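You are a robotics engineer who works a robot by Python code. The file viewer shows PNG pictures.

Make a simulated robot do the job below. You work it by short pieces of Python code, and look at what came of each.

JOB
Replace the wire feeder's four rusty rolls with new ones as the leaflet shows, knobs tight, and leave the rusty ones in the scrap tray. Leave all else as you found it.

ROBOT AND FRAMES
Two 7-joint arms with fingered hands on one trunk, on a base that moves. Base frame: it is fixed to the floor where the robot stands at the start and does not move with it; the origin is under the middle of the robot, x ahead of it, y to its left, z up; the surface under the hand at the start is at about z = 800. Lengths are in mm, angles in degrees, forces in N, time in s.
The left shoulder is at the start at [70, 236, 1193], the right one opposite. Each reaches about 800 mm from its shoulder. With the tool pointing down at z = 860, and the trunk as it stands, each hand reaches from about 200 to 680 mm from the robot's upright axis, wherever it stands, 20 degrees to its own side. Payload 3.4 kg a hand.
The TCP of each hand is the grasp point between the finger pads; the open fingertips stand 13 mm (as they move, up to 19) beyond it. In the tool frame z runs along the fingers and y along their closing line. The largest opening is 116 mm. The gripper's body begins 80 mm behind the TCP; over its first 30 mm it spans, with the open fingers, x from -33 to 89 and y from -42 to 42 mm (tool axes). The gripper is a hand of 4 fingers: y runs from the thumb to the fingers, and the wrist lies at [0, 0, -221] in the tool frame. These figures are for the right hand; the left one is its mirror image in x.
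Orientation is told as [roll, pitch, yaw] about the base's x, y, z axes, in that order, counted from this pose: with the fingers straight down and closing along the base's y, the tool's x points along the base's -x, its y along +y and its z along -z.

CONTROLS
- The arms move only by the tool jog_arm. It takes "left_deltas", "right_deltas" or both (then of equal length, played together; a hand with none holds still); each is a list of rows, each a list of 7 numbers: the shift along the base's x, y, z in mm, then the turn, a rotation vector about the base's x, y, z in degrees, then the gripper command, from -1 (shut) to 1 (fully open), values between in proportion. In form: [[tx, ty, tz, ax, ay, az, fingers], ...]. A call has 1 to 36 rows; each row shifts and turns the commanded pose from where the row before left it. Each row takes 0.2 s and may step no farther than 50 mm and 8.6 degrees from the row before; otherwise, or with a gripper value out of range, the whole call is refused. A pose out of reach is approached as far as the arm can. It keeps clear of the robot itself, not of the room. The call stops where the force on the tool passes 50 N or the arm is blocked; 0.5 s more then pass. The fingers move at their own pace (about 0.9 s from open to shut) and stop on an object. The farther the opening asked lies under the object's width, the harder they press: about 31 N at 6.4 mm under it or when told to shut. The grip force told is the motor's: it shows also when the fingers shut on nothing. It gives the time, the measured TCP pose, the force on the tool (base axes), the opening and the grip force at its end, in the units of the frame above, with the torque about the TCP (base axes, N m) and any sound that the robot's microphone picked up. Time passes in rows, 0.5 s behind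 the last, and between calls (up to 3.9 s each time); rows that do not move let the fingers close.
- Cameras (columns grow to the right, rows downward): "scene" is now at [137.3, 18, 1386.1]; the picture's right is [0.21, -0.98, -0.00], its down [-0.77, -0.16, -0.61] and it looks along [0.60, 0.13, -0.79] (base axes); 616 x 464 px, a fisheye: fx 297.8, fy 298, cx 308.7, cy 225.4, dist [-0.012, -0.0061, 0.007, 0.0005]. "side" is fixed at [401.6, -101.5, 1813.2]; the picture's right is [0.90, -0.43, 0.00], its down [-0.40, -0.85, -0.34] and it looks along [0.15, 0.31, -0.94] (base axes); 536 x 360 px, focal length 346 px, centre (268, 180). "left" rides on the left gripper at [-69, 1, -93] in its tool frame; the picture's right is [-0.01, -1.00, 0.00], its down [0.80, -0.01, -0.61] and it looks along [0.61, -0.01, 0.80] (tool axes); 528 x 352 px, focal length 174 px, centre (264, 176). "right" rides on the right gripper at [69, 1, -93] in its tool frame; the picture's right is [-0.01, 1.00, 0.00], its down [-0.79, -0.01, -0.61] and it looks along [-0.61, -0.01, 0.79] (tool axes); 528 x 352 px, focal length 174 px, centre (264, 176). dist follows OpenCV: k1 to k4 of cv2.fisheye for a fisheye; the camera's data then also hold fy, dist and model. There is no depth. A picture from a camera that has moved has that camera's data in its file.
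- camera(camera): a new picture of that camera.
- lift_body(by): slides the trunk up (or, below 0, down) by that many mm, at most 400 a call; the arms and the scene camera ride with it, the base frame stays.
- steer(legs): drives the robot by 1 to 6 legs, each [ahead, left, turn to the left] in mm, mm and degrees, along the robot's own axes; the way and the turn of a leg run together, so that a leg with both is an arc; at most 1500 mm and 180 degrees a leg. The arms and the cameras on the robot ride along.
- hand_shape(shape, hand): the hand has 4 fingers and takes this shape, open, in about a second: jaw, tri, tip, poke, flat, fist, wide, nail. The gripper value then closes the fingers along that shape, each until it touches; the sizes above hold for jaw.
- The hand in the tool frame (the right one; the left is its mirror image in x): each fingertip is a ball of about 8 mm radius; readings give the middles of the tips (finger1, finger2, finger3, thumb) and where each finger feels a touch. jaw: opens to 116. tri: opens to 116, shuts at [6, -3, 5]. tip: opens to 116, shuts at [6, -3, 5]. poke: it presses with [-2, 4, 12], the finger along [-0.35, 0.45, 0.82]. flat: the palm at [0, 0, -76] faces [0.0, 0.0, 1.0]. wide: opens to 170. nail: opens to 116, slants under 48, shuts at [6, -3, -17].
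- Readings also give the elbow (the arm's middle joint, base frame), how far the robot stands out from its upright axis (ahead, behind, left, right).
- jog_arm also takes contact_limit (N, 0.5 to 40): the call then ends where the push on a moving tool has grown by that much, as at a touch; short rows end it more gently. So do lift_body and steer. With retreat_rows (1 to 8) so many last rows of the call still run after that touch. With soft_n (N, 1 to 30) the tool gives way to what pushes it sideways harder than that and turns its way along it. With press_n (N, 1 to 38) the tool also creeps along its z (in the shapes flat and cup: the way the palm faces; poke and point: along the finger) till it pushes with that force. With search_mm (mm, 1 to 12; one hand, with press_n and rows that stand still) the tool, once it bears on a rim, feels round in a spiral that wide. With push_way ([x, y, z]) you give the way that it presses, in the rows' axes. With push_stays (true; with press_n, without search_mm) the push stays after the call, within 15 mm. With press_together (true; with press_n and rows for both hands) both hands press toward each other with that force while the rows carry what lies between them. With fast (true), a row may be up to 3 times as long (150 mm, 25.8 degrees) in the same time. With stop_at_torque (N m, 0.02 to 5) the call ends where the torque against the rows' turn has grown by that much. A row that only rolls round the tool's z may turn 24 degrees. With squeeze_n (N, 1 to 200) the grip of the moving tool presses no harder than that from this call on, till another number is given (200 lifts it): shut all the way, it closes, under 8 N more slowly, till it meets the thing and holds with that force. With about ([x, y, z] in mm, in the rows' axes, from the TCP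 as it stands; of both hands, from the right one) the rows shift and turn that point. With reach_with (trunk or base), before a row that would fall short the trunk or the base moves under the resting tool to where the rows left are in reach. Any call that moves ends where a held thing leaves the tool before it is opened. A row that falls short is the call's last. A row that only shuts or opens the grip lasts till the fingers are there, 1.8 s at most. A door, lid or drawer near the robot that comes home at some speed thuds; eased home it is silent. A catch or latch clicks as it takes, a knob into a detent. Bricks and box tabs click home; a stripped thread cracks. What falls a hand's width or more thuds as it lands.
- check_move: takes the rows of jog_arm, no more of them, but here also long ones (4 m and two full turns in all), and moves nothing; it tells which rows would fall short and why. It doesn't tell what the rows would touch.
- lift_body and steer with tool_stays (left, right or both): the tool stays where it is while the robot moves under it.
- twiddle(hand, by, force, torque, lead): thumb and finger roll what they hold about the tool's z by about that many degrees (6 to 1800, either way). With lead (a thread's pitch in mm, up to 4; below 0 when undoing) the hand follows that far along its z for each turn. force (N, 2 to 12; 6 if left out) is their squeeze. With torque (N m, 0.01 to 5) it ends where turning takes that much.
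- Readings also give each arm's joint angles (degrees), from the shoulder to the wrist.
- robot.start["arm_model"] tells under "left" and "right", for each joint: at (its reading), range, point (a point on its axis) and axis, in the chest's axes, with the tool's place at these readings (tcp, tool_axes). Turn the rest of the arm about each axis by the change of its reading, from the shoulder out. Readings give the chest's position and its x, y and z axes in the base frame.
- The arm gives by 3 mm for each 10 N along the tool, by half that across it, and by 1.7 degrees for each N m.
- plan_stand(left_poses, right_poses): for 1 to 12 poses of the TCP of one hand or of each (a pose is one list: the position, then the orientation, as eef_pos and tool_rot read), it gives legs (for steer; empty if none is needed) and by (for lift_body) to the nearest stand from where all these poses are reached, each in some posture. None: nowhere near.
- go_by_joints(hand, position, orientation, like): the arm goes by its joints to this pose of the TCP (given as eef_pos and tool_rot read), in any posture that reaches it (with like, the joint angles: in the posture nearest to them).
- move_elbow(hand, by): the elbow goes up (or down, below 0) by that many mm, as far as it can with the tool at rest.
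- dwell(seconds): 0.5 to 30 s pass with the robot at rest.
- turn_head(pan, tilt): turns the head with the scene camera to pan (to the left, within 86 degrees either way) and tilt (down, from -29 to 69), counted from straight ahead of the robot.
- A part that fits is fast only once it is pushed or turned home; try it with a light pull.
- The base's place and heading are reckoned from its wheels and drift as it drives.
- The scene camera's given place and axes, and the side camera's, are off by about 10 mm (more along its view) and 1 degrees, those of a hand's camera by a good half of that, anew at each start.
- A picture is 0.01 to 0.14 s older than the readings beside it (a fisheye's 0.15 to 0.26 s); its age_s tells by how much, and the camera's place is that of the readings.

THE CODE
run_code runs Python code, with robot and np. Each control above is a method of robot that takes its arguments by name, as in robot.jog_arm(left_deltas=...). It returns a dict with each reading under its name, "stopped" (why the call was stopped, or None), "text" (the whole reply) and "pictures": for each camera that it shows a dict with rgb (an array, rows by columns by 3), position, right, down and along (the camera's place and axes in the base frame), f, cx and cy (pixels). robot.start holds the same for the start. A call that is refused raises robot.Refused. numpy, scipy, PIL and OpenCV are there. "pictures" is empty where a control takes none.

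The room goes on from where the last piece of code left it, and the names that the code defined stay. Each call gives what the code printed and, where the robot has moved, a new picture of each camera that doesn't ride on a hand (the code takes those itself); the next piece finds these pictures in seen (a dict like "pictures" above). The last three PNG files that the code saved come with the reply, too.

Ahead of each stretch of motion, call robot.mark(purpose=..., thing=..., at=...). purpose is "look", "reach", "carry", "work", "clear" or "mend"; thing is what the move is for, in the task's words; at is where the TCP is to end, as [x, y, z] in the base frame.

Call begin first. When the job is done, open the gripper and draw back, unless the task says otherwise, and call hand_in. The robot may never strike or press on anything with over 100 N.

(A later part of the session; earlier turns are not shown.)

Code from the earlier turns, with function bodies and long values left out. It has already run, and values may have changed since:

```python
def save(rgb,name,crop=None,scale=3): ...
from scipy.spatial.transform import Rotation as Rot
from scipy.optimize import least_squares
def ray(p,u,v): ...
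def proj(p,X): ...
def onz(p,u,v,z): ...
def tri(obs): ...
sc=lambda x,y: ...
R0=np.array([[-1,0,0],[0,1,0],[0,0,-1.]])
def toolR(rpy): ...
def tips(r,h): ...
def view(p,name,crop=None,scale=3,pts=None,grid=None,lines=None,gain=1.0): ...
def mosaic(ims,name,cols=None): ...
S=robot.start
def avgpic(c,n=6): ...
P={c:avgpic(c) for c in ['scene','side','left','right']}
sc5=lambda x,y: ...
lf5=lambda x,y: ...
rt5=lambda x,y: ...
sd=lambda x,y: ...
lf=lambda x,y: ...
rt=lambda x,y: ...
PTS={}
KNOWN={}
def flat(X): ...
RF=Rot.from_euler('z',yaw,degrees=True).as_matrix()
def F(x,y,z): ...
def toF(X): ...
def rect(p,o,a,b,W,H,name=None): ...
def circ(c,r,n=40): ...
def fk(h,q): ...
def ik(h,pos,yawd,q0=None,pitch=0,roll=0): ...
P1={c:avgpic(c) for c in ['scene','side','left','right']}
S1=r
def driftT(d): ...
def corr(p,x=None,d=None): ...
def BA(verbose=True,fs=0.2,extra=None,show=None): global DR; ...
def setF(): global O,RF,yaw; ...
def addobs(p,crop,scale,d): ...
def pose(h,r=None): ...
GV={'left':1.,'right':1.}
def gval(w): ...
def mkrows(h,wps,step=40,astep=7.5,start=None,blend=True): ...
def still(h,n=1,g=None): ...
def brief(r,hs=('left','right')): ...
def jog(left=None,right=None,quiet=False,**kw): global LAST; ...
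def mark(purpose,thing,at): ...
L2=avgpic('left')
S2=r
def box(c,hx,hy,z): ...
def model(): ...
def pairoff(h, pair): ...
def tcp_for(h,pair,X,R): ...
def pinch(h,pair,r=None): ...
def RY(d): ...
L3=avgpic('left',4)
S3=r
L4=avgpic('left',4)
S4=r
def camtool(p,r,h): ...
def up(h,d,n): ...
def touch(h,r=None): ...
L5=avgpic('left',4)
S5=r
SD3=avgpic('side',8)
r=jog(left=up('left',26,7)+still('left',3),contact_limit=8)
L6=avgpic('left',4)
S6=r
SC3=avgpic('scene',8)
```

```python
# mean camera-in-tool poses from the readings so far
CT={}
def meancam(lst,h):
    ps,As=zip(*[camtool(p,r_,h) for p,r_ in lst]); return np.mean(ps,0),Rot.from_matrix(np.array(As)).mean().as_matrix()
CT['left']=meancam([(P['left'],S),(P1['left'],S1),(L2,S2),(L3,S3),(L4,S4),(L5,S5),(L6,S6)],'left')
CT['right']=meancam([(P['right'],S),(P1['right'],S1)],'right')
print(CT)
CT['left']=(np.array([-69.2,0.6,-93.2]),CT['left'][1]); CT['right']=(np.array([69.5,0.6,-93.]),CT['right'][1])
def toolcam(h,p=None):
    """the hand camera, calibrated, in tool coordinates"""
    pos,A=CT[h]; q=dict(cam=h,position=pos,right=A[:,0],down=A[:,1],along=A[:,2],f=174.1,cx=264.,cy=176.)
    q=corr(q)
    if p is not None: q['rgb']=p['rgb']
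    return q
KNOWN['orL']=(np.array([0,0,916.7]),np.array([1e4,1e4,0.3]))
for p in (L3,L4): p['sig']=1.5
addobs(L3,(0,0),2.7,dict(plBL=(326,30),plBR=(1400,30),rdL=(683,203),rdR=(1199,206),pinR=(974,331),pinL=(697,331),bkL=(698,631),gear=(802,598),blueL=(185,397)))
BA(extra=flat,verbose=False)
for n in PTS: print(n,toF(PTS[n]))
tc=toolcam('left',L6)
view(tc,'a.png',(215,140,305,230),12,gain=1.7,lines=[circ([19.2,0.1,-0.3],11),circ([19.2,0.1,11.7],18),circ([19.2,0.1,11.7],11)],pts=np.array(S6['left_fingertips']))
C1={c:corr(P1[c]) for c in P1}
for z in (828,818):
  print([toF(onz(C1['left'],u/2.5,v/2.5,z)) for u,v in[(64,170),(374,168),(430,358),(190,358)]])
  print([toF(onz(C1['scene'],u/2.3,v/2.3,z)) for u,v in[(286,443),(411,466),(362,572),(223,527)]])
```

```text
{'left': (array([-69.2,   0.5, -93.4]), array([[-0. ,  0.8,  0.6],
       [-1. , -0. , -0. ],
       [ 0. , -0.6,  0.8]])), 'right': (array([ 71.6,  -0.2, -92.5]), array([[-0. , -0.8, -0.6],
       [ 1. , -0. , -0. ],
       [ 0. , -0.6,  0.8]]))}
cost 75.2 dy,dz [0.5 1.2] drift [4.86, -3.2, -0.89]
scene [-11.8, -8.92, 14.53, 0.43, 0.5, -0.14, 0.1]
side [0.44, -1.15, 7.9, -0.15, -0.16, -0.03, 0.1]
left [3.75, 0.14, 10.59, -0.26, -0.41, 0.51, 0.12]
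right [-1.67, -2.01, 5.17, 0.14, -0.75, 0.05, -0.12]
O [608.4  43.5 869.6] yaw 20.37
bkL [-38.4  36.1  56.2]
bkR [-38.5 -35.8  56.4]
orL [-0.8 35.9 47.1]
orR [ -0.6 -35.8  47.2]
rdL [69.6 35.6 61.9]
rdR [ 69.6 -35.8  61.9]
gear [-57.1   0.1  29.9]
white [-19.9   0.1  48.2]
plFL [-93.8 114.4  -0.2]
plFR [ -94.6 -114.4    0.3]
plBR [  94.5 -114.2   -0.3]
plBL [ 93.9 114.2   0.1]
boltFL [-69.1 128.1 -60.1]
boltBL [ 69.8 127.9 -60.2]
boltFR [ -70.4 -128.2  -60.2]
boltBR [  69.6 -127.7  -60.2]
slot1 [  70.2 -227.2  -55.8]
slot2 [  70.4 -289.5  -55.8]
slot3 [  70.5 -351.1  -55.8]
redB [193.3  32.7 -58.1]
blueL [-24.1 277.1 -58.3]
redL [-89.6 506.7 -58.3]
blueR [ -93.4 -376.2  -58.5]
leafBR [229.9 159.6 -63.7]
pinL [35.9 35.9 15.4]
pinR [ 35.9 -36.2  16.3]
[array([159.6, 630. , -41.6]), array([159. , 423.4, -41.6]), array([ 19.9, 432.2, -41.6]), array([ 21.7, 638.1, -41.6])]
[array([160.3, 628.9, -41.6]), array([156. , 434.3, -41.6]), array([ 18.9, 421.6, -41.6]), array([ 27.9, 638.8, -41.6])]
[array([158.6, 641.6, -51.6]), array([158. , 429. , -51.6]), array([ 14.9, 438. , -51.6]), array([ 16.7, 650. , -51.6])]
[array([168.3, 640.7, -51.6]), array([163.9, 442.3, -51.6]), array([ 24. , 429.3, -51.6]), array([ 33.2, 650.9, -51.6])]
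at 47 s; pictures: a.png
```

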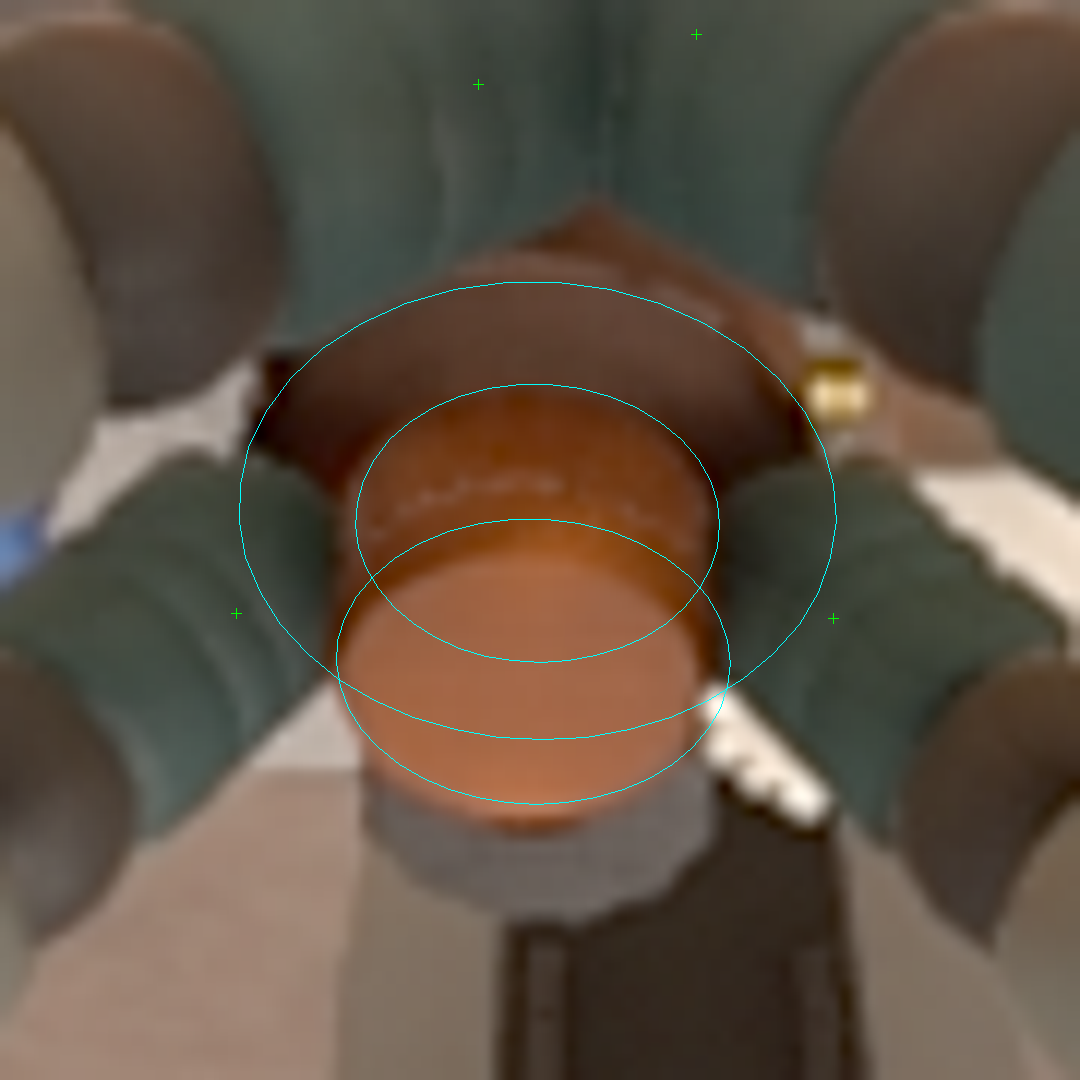

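```python
def spline_rows(h,wps,speed=42,astep=7.5,rad=25,start=None):
    """through waypoints (pos, R/None, opening/None) with rounded corners and eased ends"""
    p,R=start or pose(h); g=GV[h]; Ps=[p];Rs=[R];Gs=[g]
    for w in wps:
        Ps.append(np.array(w[0],float)); Rs.append(Rs[-1] if w[1] is None else w[1]); Gs.append(Gs[-1] if w[2] is None else (gval(w[2]) if w[2]>=0 else -1.))
    # dense path in (pos, cumulative param)
    dense=[];par=[]
    for i in range(len(Ps)-1):
        ang=np.degrees(Rot.from_matrix(Rs[i+1]@Rs[i].T).magnitude())
        n=max(2,int(max(np.linalg.norm(Ps[i+1]-Ps[i]),ang*speed/astep)))
        for k in range(n): dense.append(Ps[i]+(Ps[i+1]-Ps[i])*k/n); par.append(i+k/n)
    dense.append(Ps[-1]);par.append(len(Ps)-1.)
    dense=np.array(dense);par=np.array(par);N=len(par)
    k=min(int(rad),N//2-1)
    if k>1:
        ext=np.vstack([2*dense[0]-dense[k:0:-1],dense,2*dense[-1]-dense[-2:-k-2:-1]]); w=np.ones(2*k+1)/(2*k+1)
        dense=np.stack([np.convolve(ext[:,j],w,'valid') for j in range(3)],1)
    n=max(2,int(np.ceil(N/speed))+1)
    wts=np.ones(n); 
    if n>2: wts[0]=wts[-1]=0.5
    idx=np.round(np.concatenate([[0],np.cumsum(wts)])/wts.sum()*(N-1)).astype(int)
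    def at(s):
        i=min(int(s),len(Ps)-2);f=s-i
        return Rot.from_rotvec(Rot.from_matrix(Rs[i+1]@Rs[i].T).as_rotvec()*f).as_matrix()@Rs[i],Gs[i]+(Gs[i+1]-Gs[i])*f
    rows=[]
    for a,b in zip(idx[:-1],idx[1:]):
        Ra,_=at(par[a]);Rb,gb=at(par[b])
        rows.append([*map(float,dense[b]-dense[a]),*map(float,np.degrees(Rot.from_matrix(Rb@Ra.T).as_rotvec())),float(np.clip(gb,-1,1))])
    return rows
def chk(h,rows):
    t=robot.check_move(**{h+'_deltas':rows})['text'].split('\n')[0]; 
    print(len(rows),'rows:',t); return t.startswith('every row')
R=RY(0)
tg=tcp_for('left','B',F(55,570,-38),R)
rows=spline_rows('left',[(F(18,40,112),R,None),(F(35,150,112),R,None),(tg+[0,0,70],R,None),(tg,R,None)])
if chk('left',rows):
    mark('carry','rusty roll',tg-[0,0,10])
    r=jog(left=rows)
    L7=avgpic('left',3); view(corr(L7),'a.png',scale=2.5,gain=1.3)
    SC3=avgpic('scene',8); SD3=avgpic('side',8)
    view(corr(SC3),'b.png',(285,235,405,325),11,gain=1.6,grid=10)
    view(corr(SD3),'c.png',(270,175,360,255),12,gain=1.6,grid=10)
```

```text
17 rows: every row is in reach
t 52.6 stopped: None
left F-pos [ 71.2 574.2 -29.2] rot [-0.1, 0.4, 20.5] f [0.1, 0.2, -0.1] tq [-0.02, -0.02, 0.0] open 18.5 gf 31.0 q [  74.   74.  -85.   64.  -89.   79. -100.]
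   tips F [[89.6, 576.1, -27.2], [52.1, 591.5, -33.2], [51.7, 557.1, -33.2], [90.6, 566.4, -30.0]]
   extra {'left_touch': [None, [19.1, 17.7, 12.1], [19.0, -16.6, 10.5], None], "left joints allow a turn about the tool's z of": [70.0, -270.0]}
at 58 s; pictures: scene, side, a.png, b.png, c.png
```

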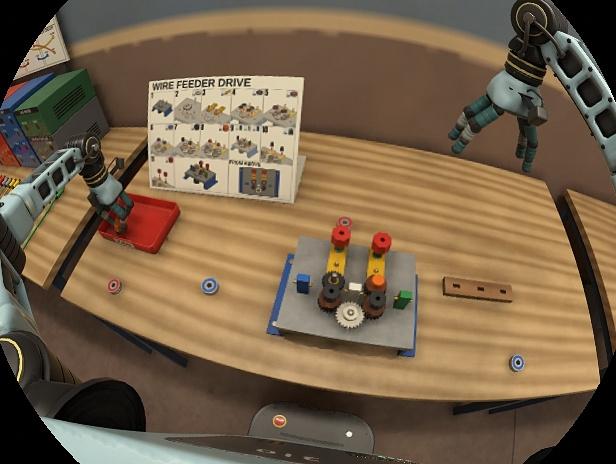

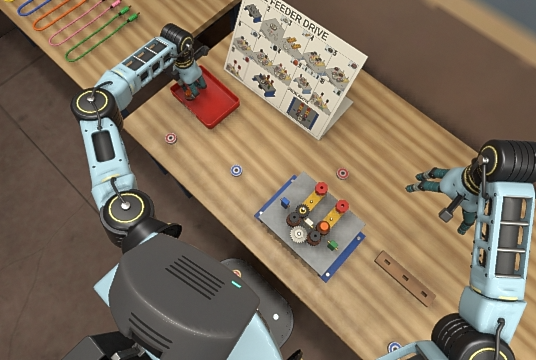

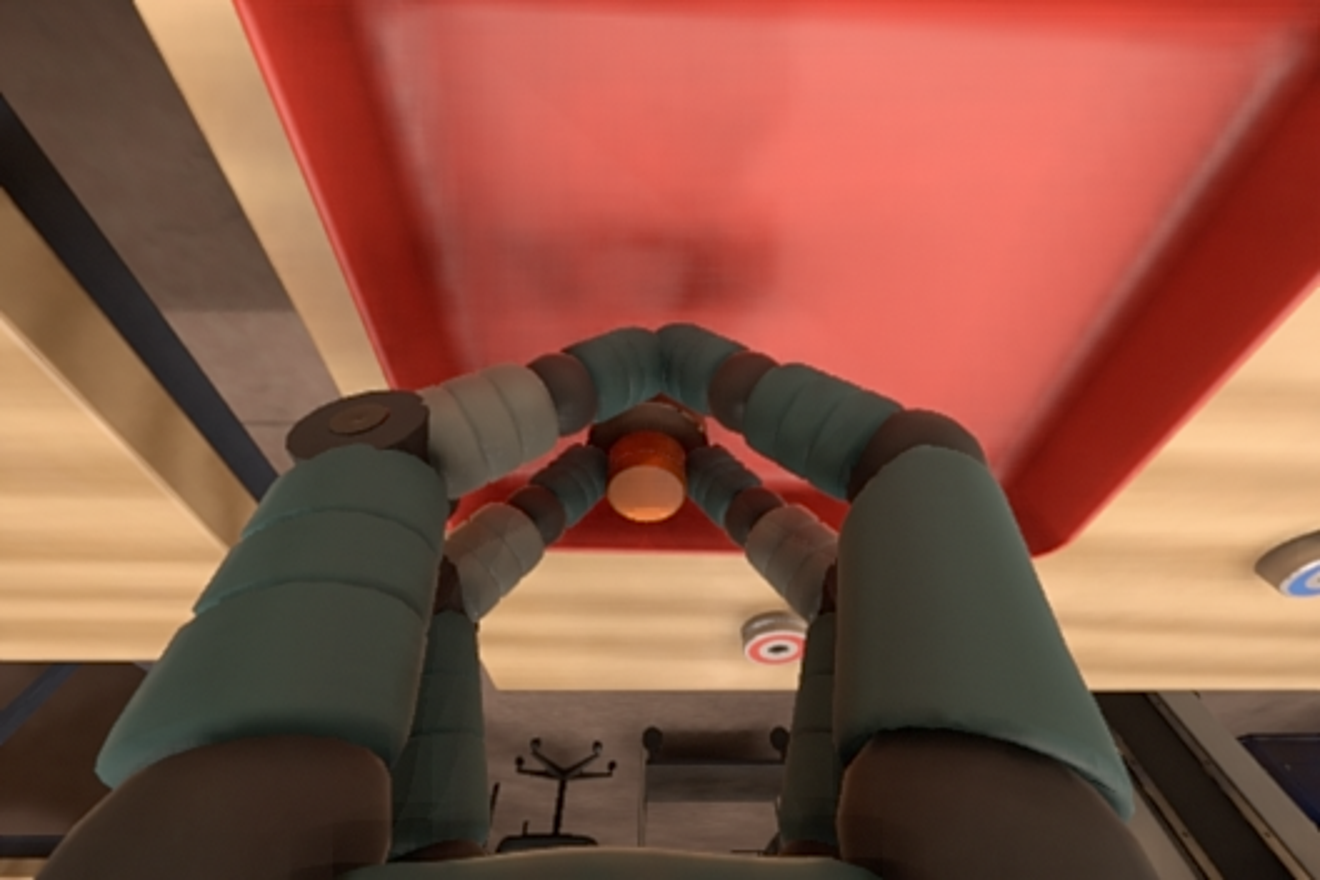

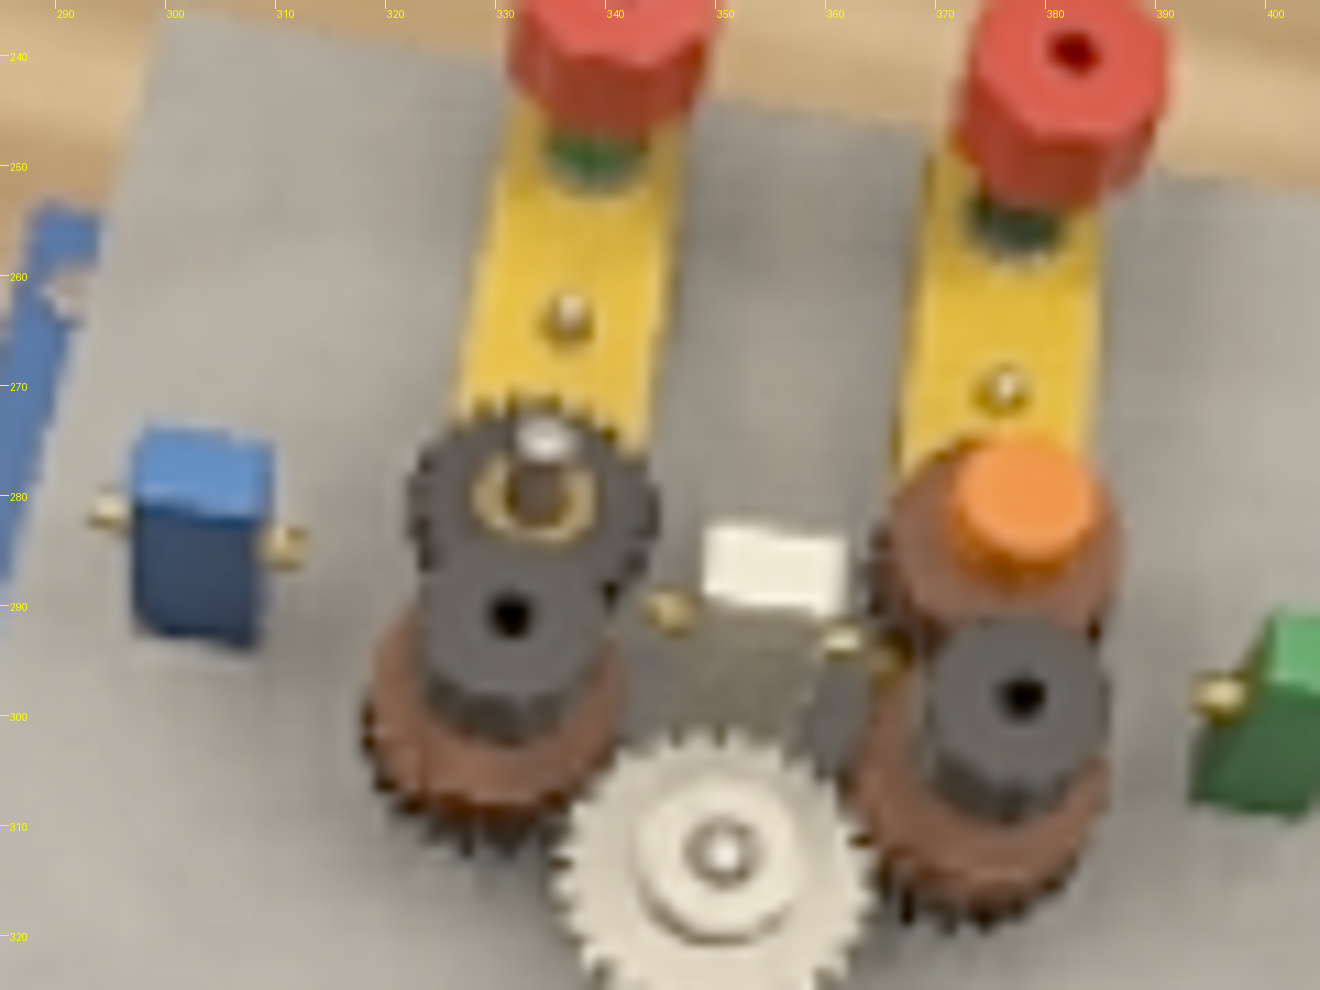

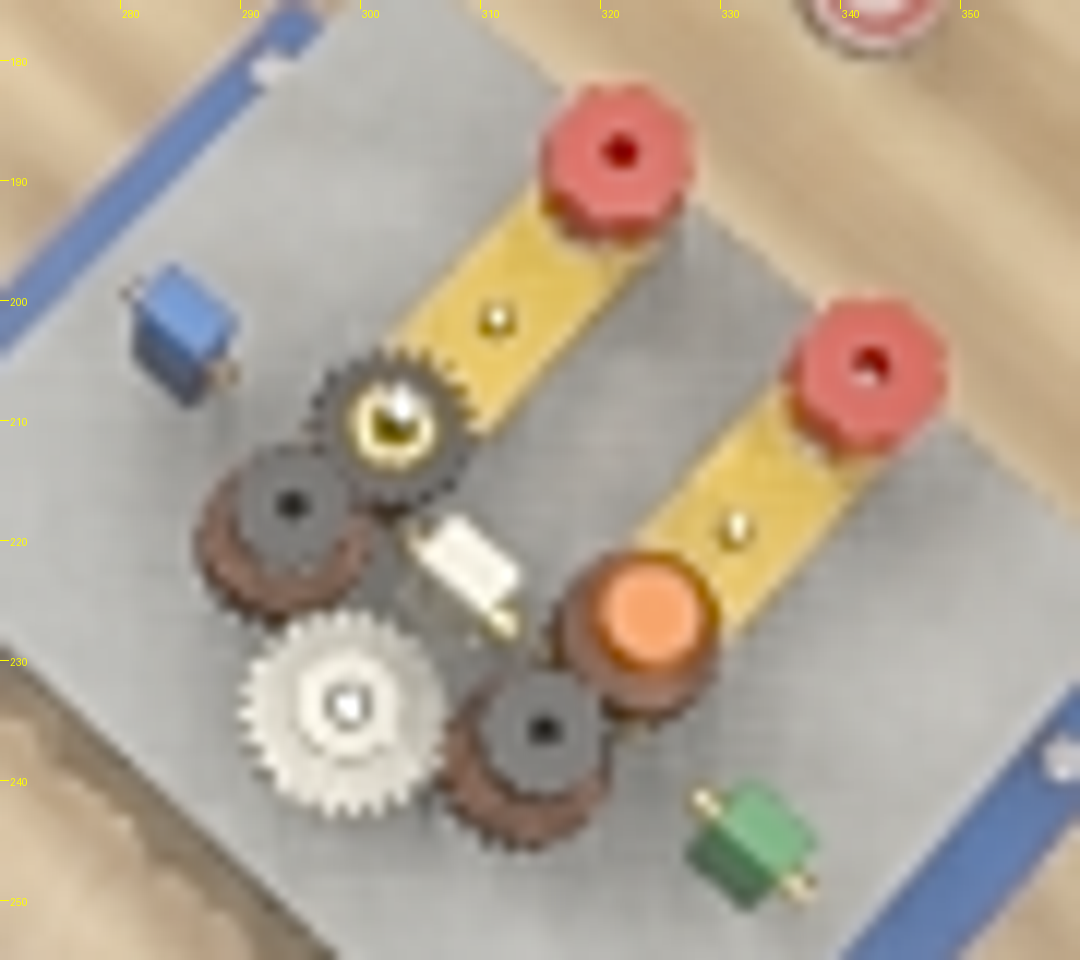

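```python
def dF(x,y,z): return [float(v) for v in RF@np.array([x,y,z],float)]
def row(h,x=0,y=0,z=0,w=None): return dF(x,y,z)+[0,0,0,GV[h] if w is None else (gval(w) if w>=0 else -1.)]
r=jog(left=[row('left',5,-2,-4)]+[row('left',0,0,-3)]*5,contact_limit=2.5)
print(r['left_fingertips'])
L7=avgpic('left',3); view(corr(L7),'a.png',(160,110,370,260),6,gain=1.5)
```

```text
t 62.0 stopped: stopped in row 5 (left hand): the force on the tool changed by as much as was asked; the commanded pose now lies on the row's line, as far along as the tool got
left F-pos [ 80.7 571.4 -41.5] rot [0.0, 0.4, 20.5] f [-0.2, 0.8, 1.0] tq [0.03, 0.01, 0.0] open 18.5 gf 30.6 q [  73.   72.  -85.   61.  -89.   78. -100.]
   tips F [[99.1, 573.3, -39.5], [61.6, 588.7, -45.5], [61.2, 554.3, -45.6], [100.1, 563.6, -42.3]]
   extra {'left_touch': [None, [19.4, 17.4, 12.3], [18.5, -17.1, 10.7], None], "left joints allow a turn about the tool's z of": [70.0, -270.0], 'stopped in row 5 (left hand)': "the force on the tool changed by as much as was asked; the commanded pose now lies on the row's line, as far along as the tool got"}
[[-18.4, 1.8, -2.1], [19.0, 17.3, 4.1], [19.5, -17.1, 4.2], [-19.4, -7.9, 0.7]]
at 63 s; pictures: scene, side, a.png
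```

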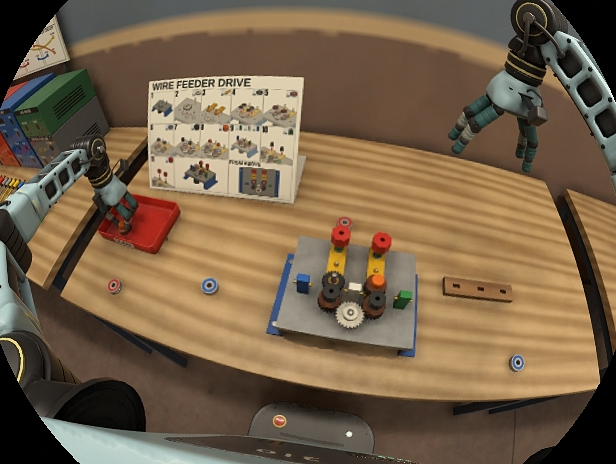

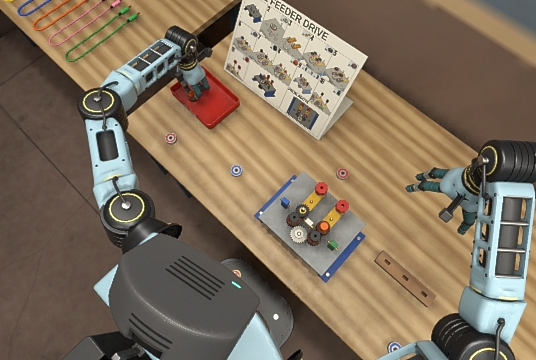

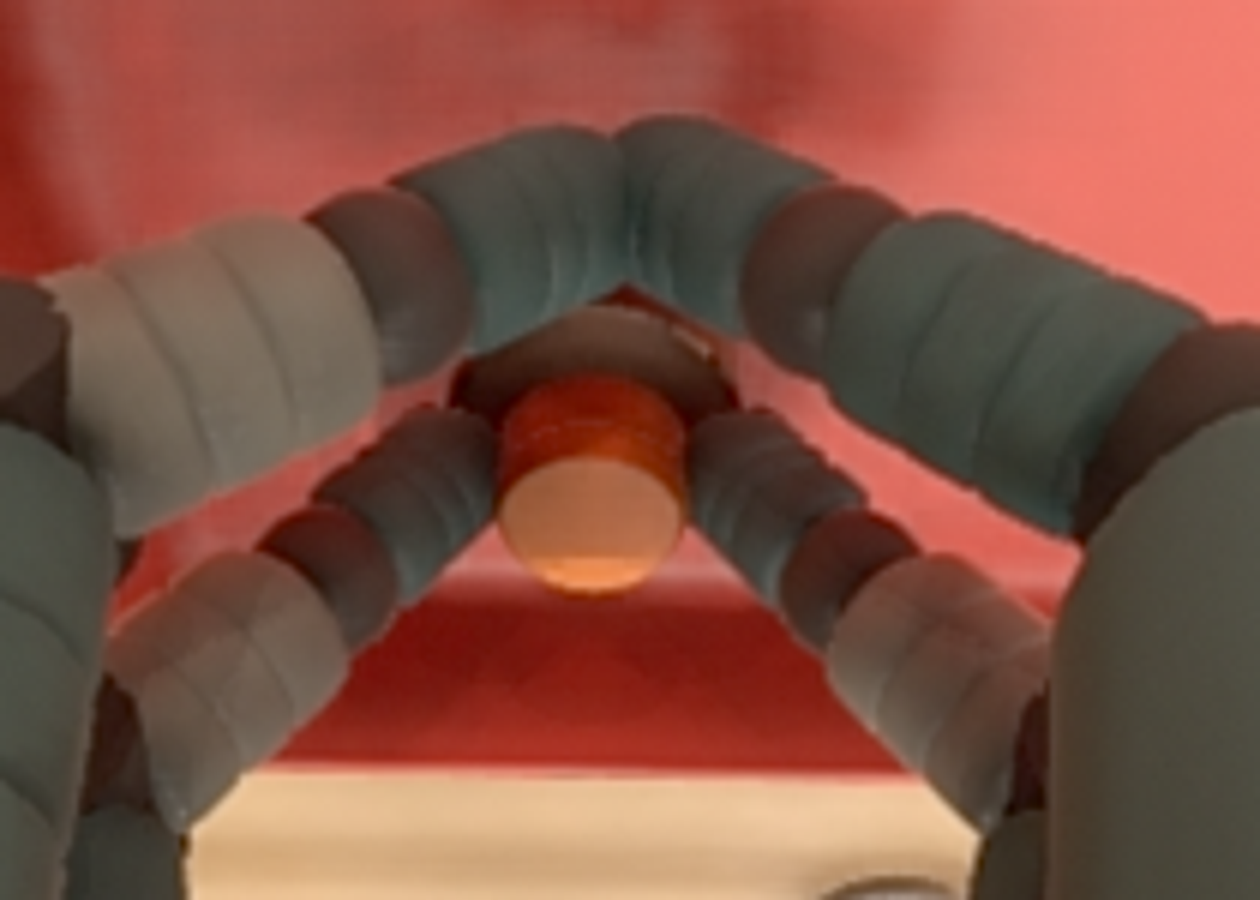

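```python
mark('reach','left orange cap',pose('left')[0]+[0,0,2])
r=jog(left=[row('left',w=28),row('left',z=2,w=28)],quiet=True)
L7=avgpic('left',2); im1=view(corr(L7),None,(200,130,330,230),6,gain=1.5)
r=jog(left=[row('left',w=-1)]*2,squeeze_n=14)
print(r['left_fingertips'])
mark('carry','left orange cap',pose('left')[0]+[0,0,14])
r=jog(left=up('left',14,3))
L7=avgpic('left',2); im2=view(corr(L7),None,(200,130,330,230),6,gain=1.5)
mosaic([im1,im2],'a.png')
```

```text
t 70.4 stopped: None
left F-pos [ 79.  569.3 -38.9] rot [-0.1, 0.4, 20.5] f [0.7, 0.8, 0.2] tq [-0.02, -0.01, 0.0] open 7.7 gf 13.8 q [  73.   72.  -84.   62.  -90.   78. -100.]
   tips F [[97.8, 574.9, -42.4], [60.3, 584.6, -42.5], [60.9, 552.7, -42.8], [97.9, 562.5, -42.7]]
   extra {'left_mean force': [-0.07, -0.1, -0.08], 'left_touch': [None, [19.4, 10.3, 3.9], [20.4, -11.0, 4.0], None], 'right_mean force': [-0.06, -0.08, -0.02], "left joints allow a turn about the tool's z of": [70.0, -270.0]}
[[-18.8, 5.6, 3.4], [18.7, 15.4, 3.7], [18.2, -16.5, 4.1], [-18.9, -6.8, 3.7]]
t 71.6 stopped: None
left F-pos [ 80.4 566.9 -25.5] rot [-0.1, 0.4, 20.5] f [-1.0, -0.7, -0.2] tq [0.04, -0.03, 0.0] open 7.7 gf 14.1 q [ 74.  73. -84.  63. -90.  80. -99.]
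   tips F [[99.1, 572.5, -29.0], [61.6, 582.2, -29.1], [62.2, 550.3, -29.4], [99.3, 560.1, -29.3]]
   extra {'left_touch': [None, [20.0, 10.3, 4.7], [19.6, -10.9, 3.8], None], "left joints allow a turn about the tool's z of": [70.0, -270.0]}
at 72 s; pictures: scene, side, a.png
```

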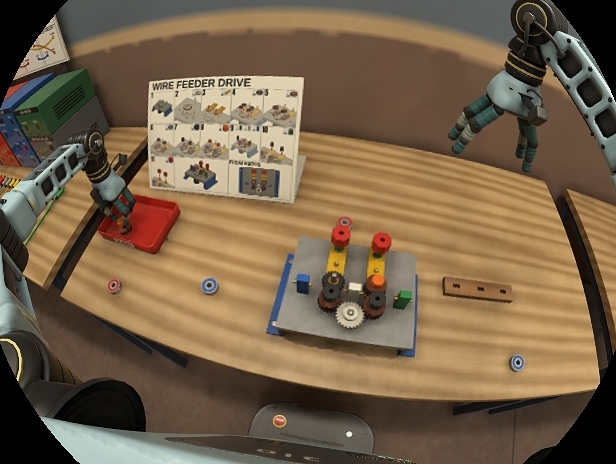

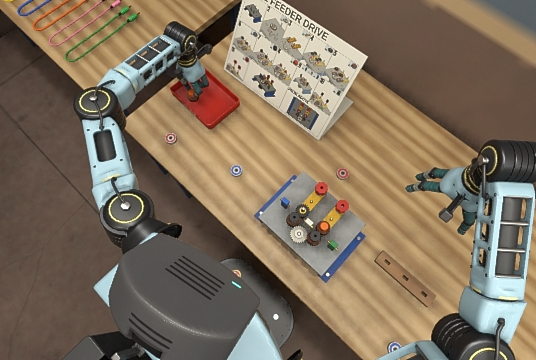

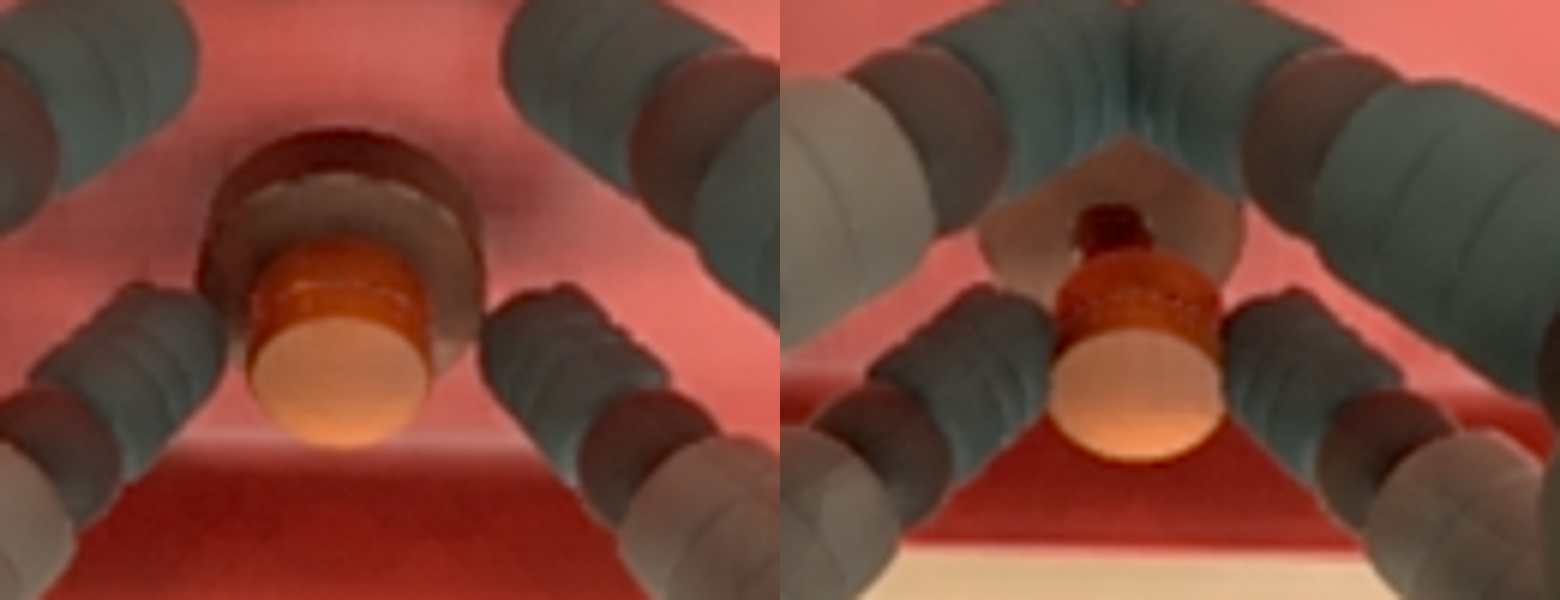

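```python
PARK={'capL':(100,205),'capR':(28,205),'knobL':(-45,205),'knobR':(-115,205)}
R=RY(0)
tg=tcp_for('left','B',F(*PARK['capL'],-53),R)
p0=pose('left')[0]
rows=spline_rows('left',[(p0+[0,0,40],R,None),(tg+[0,0,50],R,None),(tg,R,None)],rad=22)
if chk('left',rows):
    mark('carry','left orange cap',tg-[0,0,8])
    r=jog(left=rows,quiet=True)
    r=jog(left=[row('left',0,0,-3)]*5,contact_limit=2)
    L7=avgpic('left',3); view(corr(L7),'a.png',(160,110,370,260),6,gain=1.5)
```

```text
12 rows: every row is in reach
t 79.5 stopped: stopped in row 5 (left hand): the force on the tool changed by as much as was asked; the commanded pose now lies on the row's line, as far along as the tool got
left F-pos [117.3 206.4 -56.6] rot [0.0, 0.1, 20.5] f [0.6, -0.1, 0.0] tq [0.02, 0.03, -0.05] open 7.7 gf 14.1 q [  74.   44.  -88.   91. -102.   81.  -43.]
   tips F [[136.1, 212.0, -60.0], [98.6, 221.7, -60.3], [97.6, 189.3, -60.5], [136.2, 199.6, -60.3]]
   extra {'left_touch': [None, [20.9, 10.3, 4.3], [19.9, -10.4, 4.3], None], "left joints allow a turn about the tool's z of": [130.0, -220.0], 'stopped in row 5 (left hand)': "the force on the tool changed by as much as was asked; the commanded pose now lies on the row's line, as far along as the tool got"}
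at 80 s; pictures: scene, side, a.png
```

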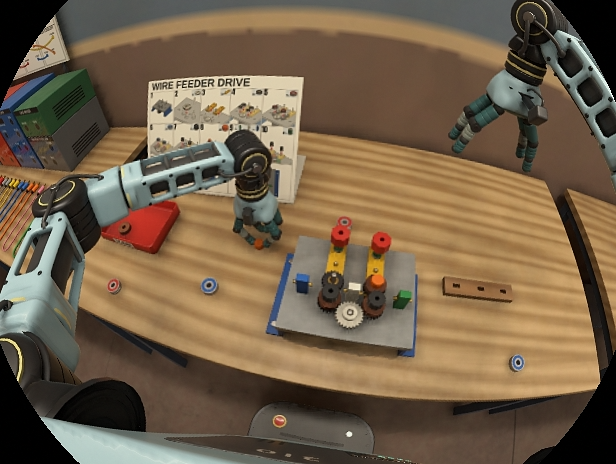

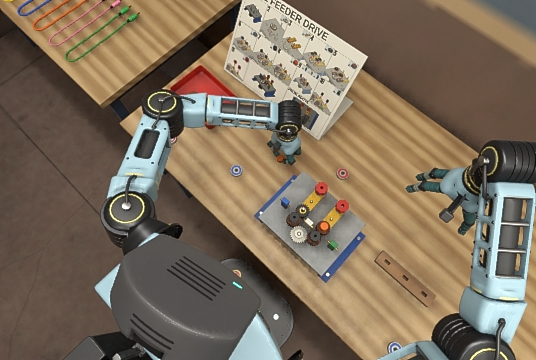

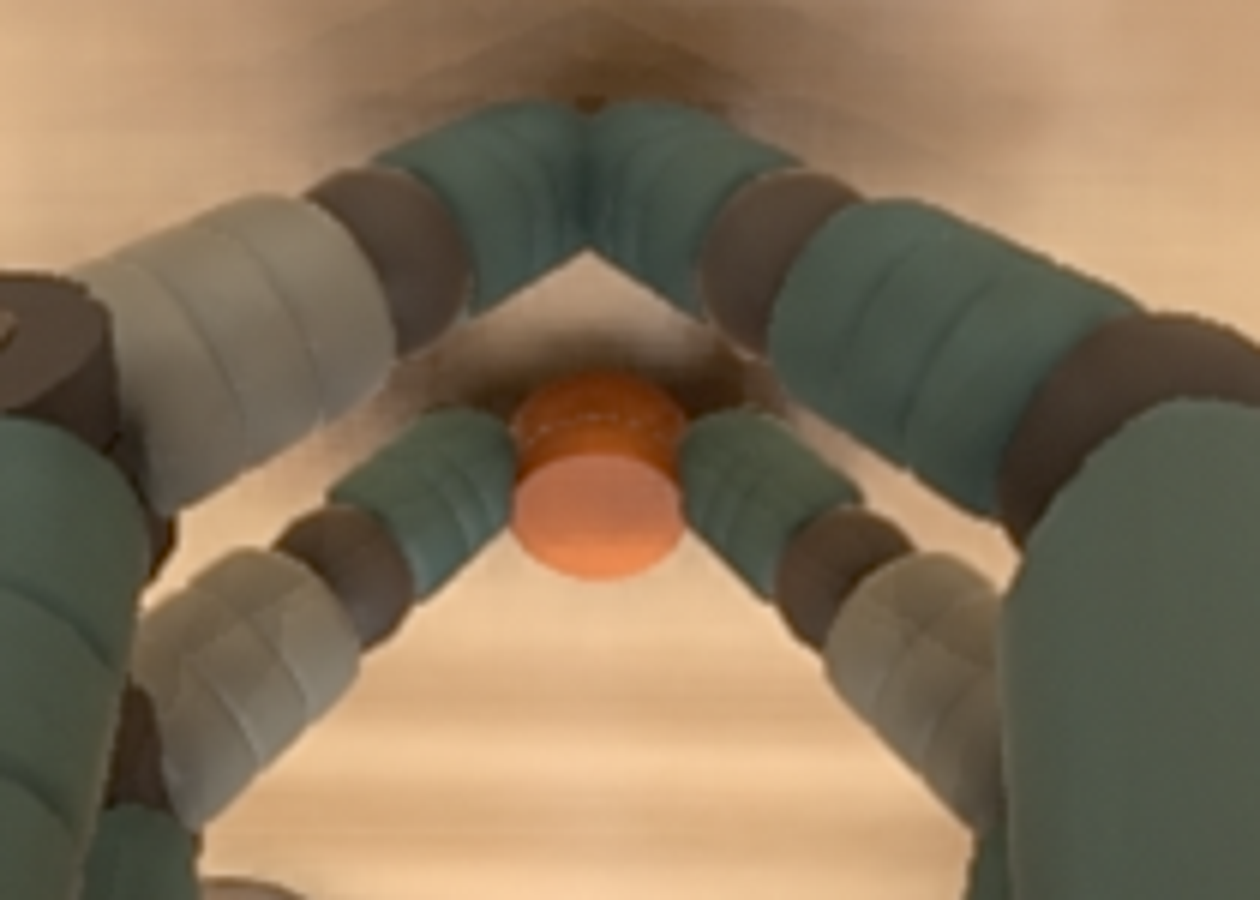

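```python
PLACED={'capL':pinch('left','B')}
R=RY(0); p0=pose('left')[0]
tg=tcp_for('left','B',F(-1,-36,72),R)
mark('clear','left orange cap',p0+[0,0,30])
r=jog(left=[row('left',w=32)],quiet=True,squeeze_n=200)
rows=spline_rows('left',[(F(110,200,100),R,None),(F(30,60,108),R,None),(tg+[0,0,26],R,None),(tg,R,32)],rad=20)
if chk('left',rows):
    mark('reach','right orange cap',tg-[0,0,29])
    r=jog(left=rows)
    L8=avgpic('left',4); S8=r
    view(corr(L8),'a.png',(90,0,380,240),5,gain=1.4,grid=10,pts=list(PTS.values()))
```

```text
12 rows: every row is in reach
t 84.8 stopped: None
left F-pos [ 18.4 -37.1  78.1] rot [0.1, -0.2, 20.0] f [0.1, -0.3, -0.2] tq [0.0, -0.04, -0.05] open 31.6 gf 0.0 q [ 87.  11. -84.  96. -92.  96.  -6.]
   tips F [[38.4, -13.8, 73.3], [-0.9, -13.1, 72.6], [-1.2, -61.4, 73.1], [38.1, -61.6, 73.4]]
   extra {"left joints allow a turn about the tool's z of": [160.0, -180.0]}
at 85 s; pictures: scene, side, a.png
```

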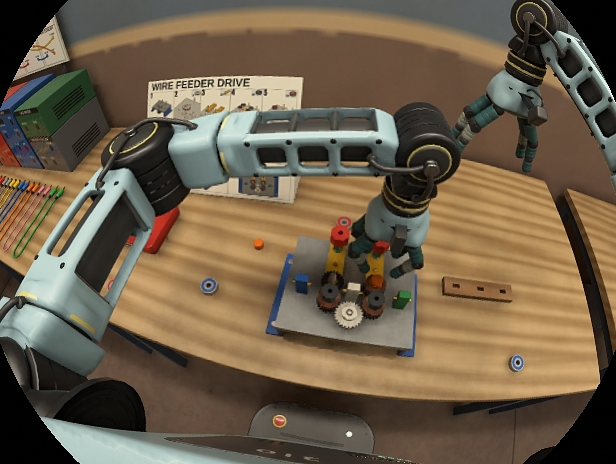

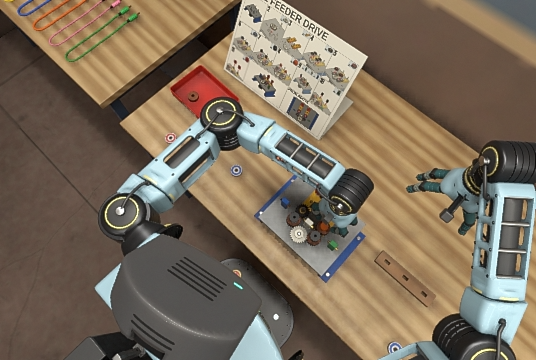

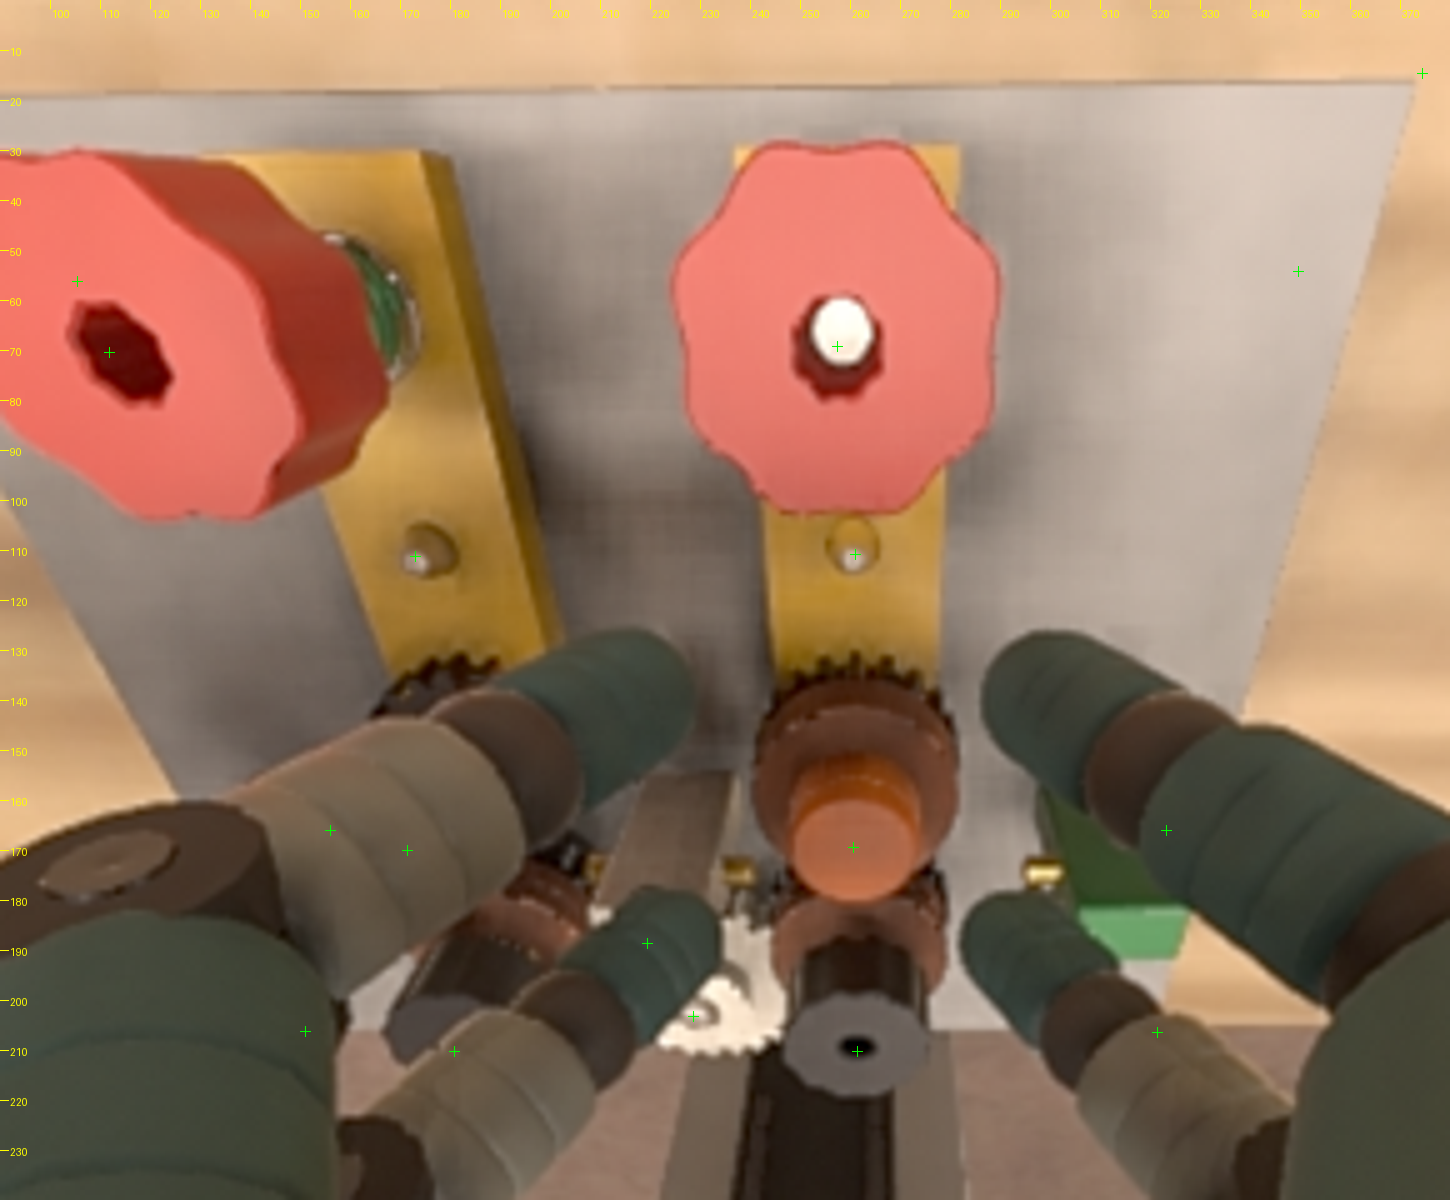

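```python
def worldcam(h,t,R,p=None):
    q=toolcam(h,p); q['position']=t+R@q['position']
    for k in('right','down','along'): q[k]=R@q[k]
    return q
def pnp(h,p,r,crop,scale,d,sp=1.5,sr=0.15,verbose=True):
    t0,R0_=pose(h,r)
    A=np.stack([p['right'],p['down'],p['along']],1); Rc=A@CT[h][1].T; tc=p['position']-Rc@CT[h][0]
    Rm=Rot.from_matrix(np.array([R0_,Rc])).mean().as_matrix(); tm=(t0+tc)/2
    X=np.array([PTS[n] if isinstance(n,str) else F(*n) for n in d]); uv=np.array([[crop[0]+x/scale,crop[1]+y/scale] for x,y in d.values()])
    def res(x):
        q=worldcam(h,tm+x[:3],Rot.from_rotvec(np.radians(x[3:])).as_matrix()@Rm)
        return np.concatenate([((proj(q,X)-uv)/0.6).ravel(),x[:3]/sp,x[3:]/sr])
    s=least_squares(res,np.zeros(6),loss='soft_l1'); x=s.x
    t=tm+x[:3]; Rr=Rot.from_rotvec(np.radians(x[3:])).as_matrix()@Rm
    if verbose: print('read',toF(t0),'cam',toF(tc),'pnp',toF(t),'rot',np.round(Rot.from_matrix(Rr@R0.T).as_euler('xyz',degrees=True),2).tolist(),'res',np.round(s.fun[:-6]*.6,1).tolist())
    return t,Rr
t,Rr=pnp('left',L8,S8,(90,0),5,dict(rdL=(120,353),rdR=(838,347),pinL=(417,562),pinR=(853,560),plBR=(1416,82),orR=(855,851),bkR=(857,1046),gear=(695,1014)))
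R=RY(0); g=tcp_for('left','B',F(-0.8,-36,42.9),R)
rows=mkrows('left',[(g+[0,0,8],R,30,12),(g,R,29,4)],start=(t,Rr))
mark('reach','right orange cap',g)
r=jog(left=rows,contact_limit=3)
L9=avgpic('left',3); S9=r
view(corr(L9),'a.png',(160,110,370,260),6,gain=1.4)
```

```text
read [ 18.4 -37.1  78.1] cam [ 17.5 -35.6  75.9] pnp [ 17.9 -35.6  77. ] rot [0.08, -0.31, 20.1] res [-0.1, 0.6, -0.0, 0.6, 0.3, -1.0, 0.4, -1.0, -0.0, -0.4, -0.3, -0.9, -0.0, 0.6, -0.2, 0.2]
t 87.2 stopped: None
left F-pos [ 19.7 -35.8  47.4] rot [0.1, -0.2, 20.5] f [-0.5, 0.5, 0.1] tq [0.0, 0.02, 0.0] open 30.0 gf 0.0 q [ 85.  12. -86.  96. -95.  93.  -6.]
   tips F [[38.8, -13.3, 42.6], [0.3, -12.8, 42.4], [0.5, -57.8, 42.0], [38.3, -59.2, 42.2]]
   extra {"left joints allow a turn about the tool's z of": [160.0, -180.0]}
at 87 s; pictures: scene, side, a.png
```

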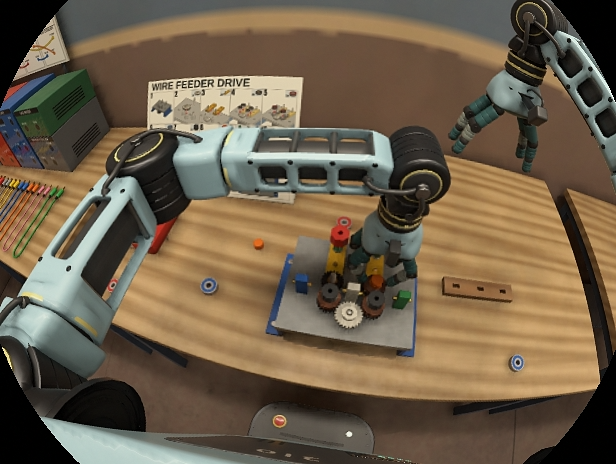

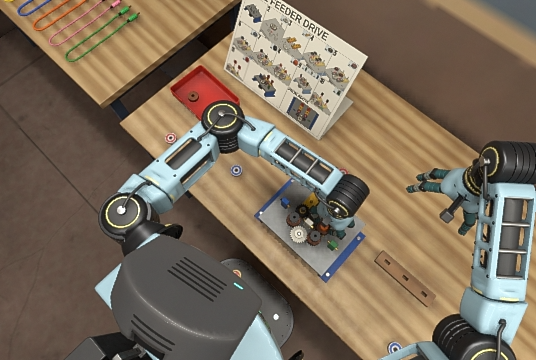

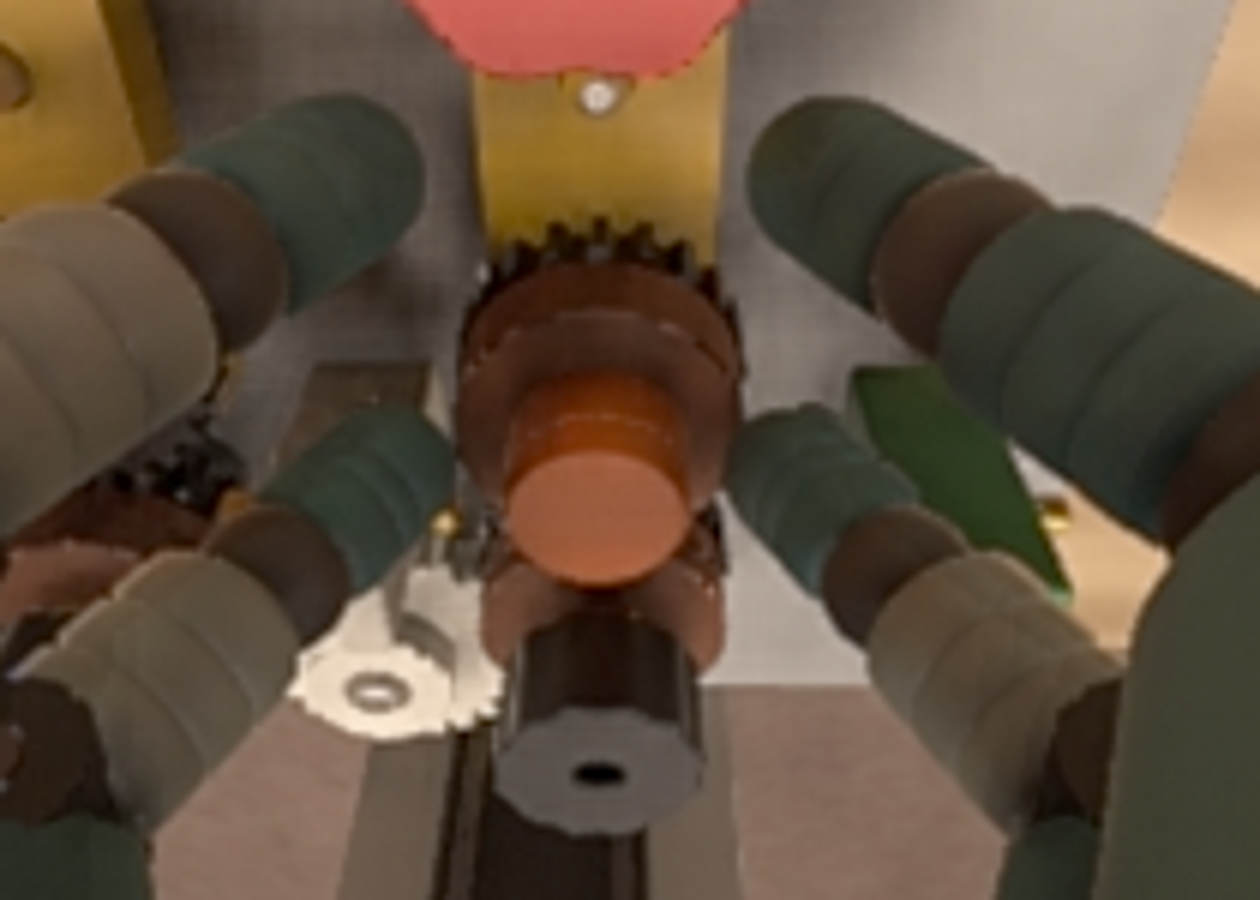

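```python
mark('work','right orange cap',g+[0,0,16])
r=jog(left=[row('left',0,-0.5,1.3,w=24)]+still('left',2,-1.),squeeze_n=200)
print(r['left_fingertips'])
tch=touch('left')
if tch and tch[1] and tch[2] and tch[1][2]<8 and tch[2][2]<8:
    r=jog(left=up('left',16,8),contact_limit=26)
L9=avgpic('left',3); S9=r
view(corr(L9),'a.png',(160,110,370,260),6,gain=1.4)
```

```text
t 89.8 stopped: None
left F-pos [ 20.7 -36.8  49.7] rot [0.2, -0.2, 20.5] f [2.1, 0.7, -1.8] tq [0.03, -0.03, 0.05] open 6.1 gf 30.7 q [ 85.  12. -86.  96. -95.  94.  -6.]
   tips F [[40.0, -31.3, 46.0], [2.1, -22.0, 46.0], [1.8, -51.8, 44.9], [39.6, -39.8, 46.5]]
   extra {'left_mean force': [1.76, 0.43, -0.81], 'left_touch': [None, [18.5, 9.6, 4.2], [19.1, -11.5, 3.9], None], 'right_mean force': [-0.1, -0.04, 0.07], "left joints allow a turn about the tool's z of": [160.0, -180.0]}
[[-19.3, 5.4, 3.8], [18.5, 14.8, 3.7], [18.9, -15.0, 4.7], [-18.9, -3.1, 3.3]]
t 92.0 stopped: None
left F-pos [ 19.7 -37.5  65.7] rot [0.1, -0.2, 20.5] f [0.8, -0.3, 0.4] tq [0.0, 0.0, 0.0] open 6.1 gf 30.6 q [ 86.  12. -84.  96. -94.  95.  -6.]
   tips F [[39.0, -32.0, 62.0], [1.1, -22.7, 62.0], [0.8, -52.5, 60.9], [38.6, -40.5, 62.5]]
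   extra {'left_touch': [None, [19.0, 9.8, 4.5], [18.8, -10.8, 4.5], None], "left joints allow a turn about the tool's z of": [160.0, -180.0], 'heard': 'pop'}
at 93 s; pictures: scene, side, a.png
```

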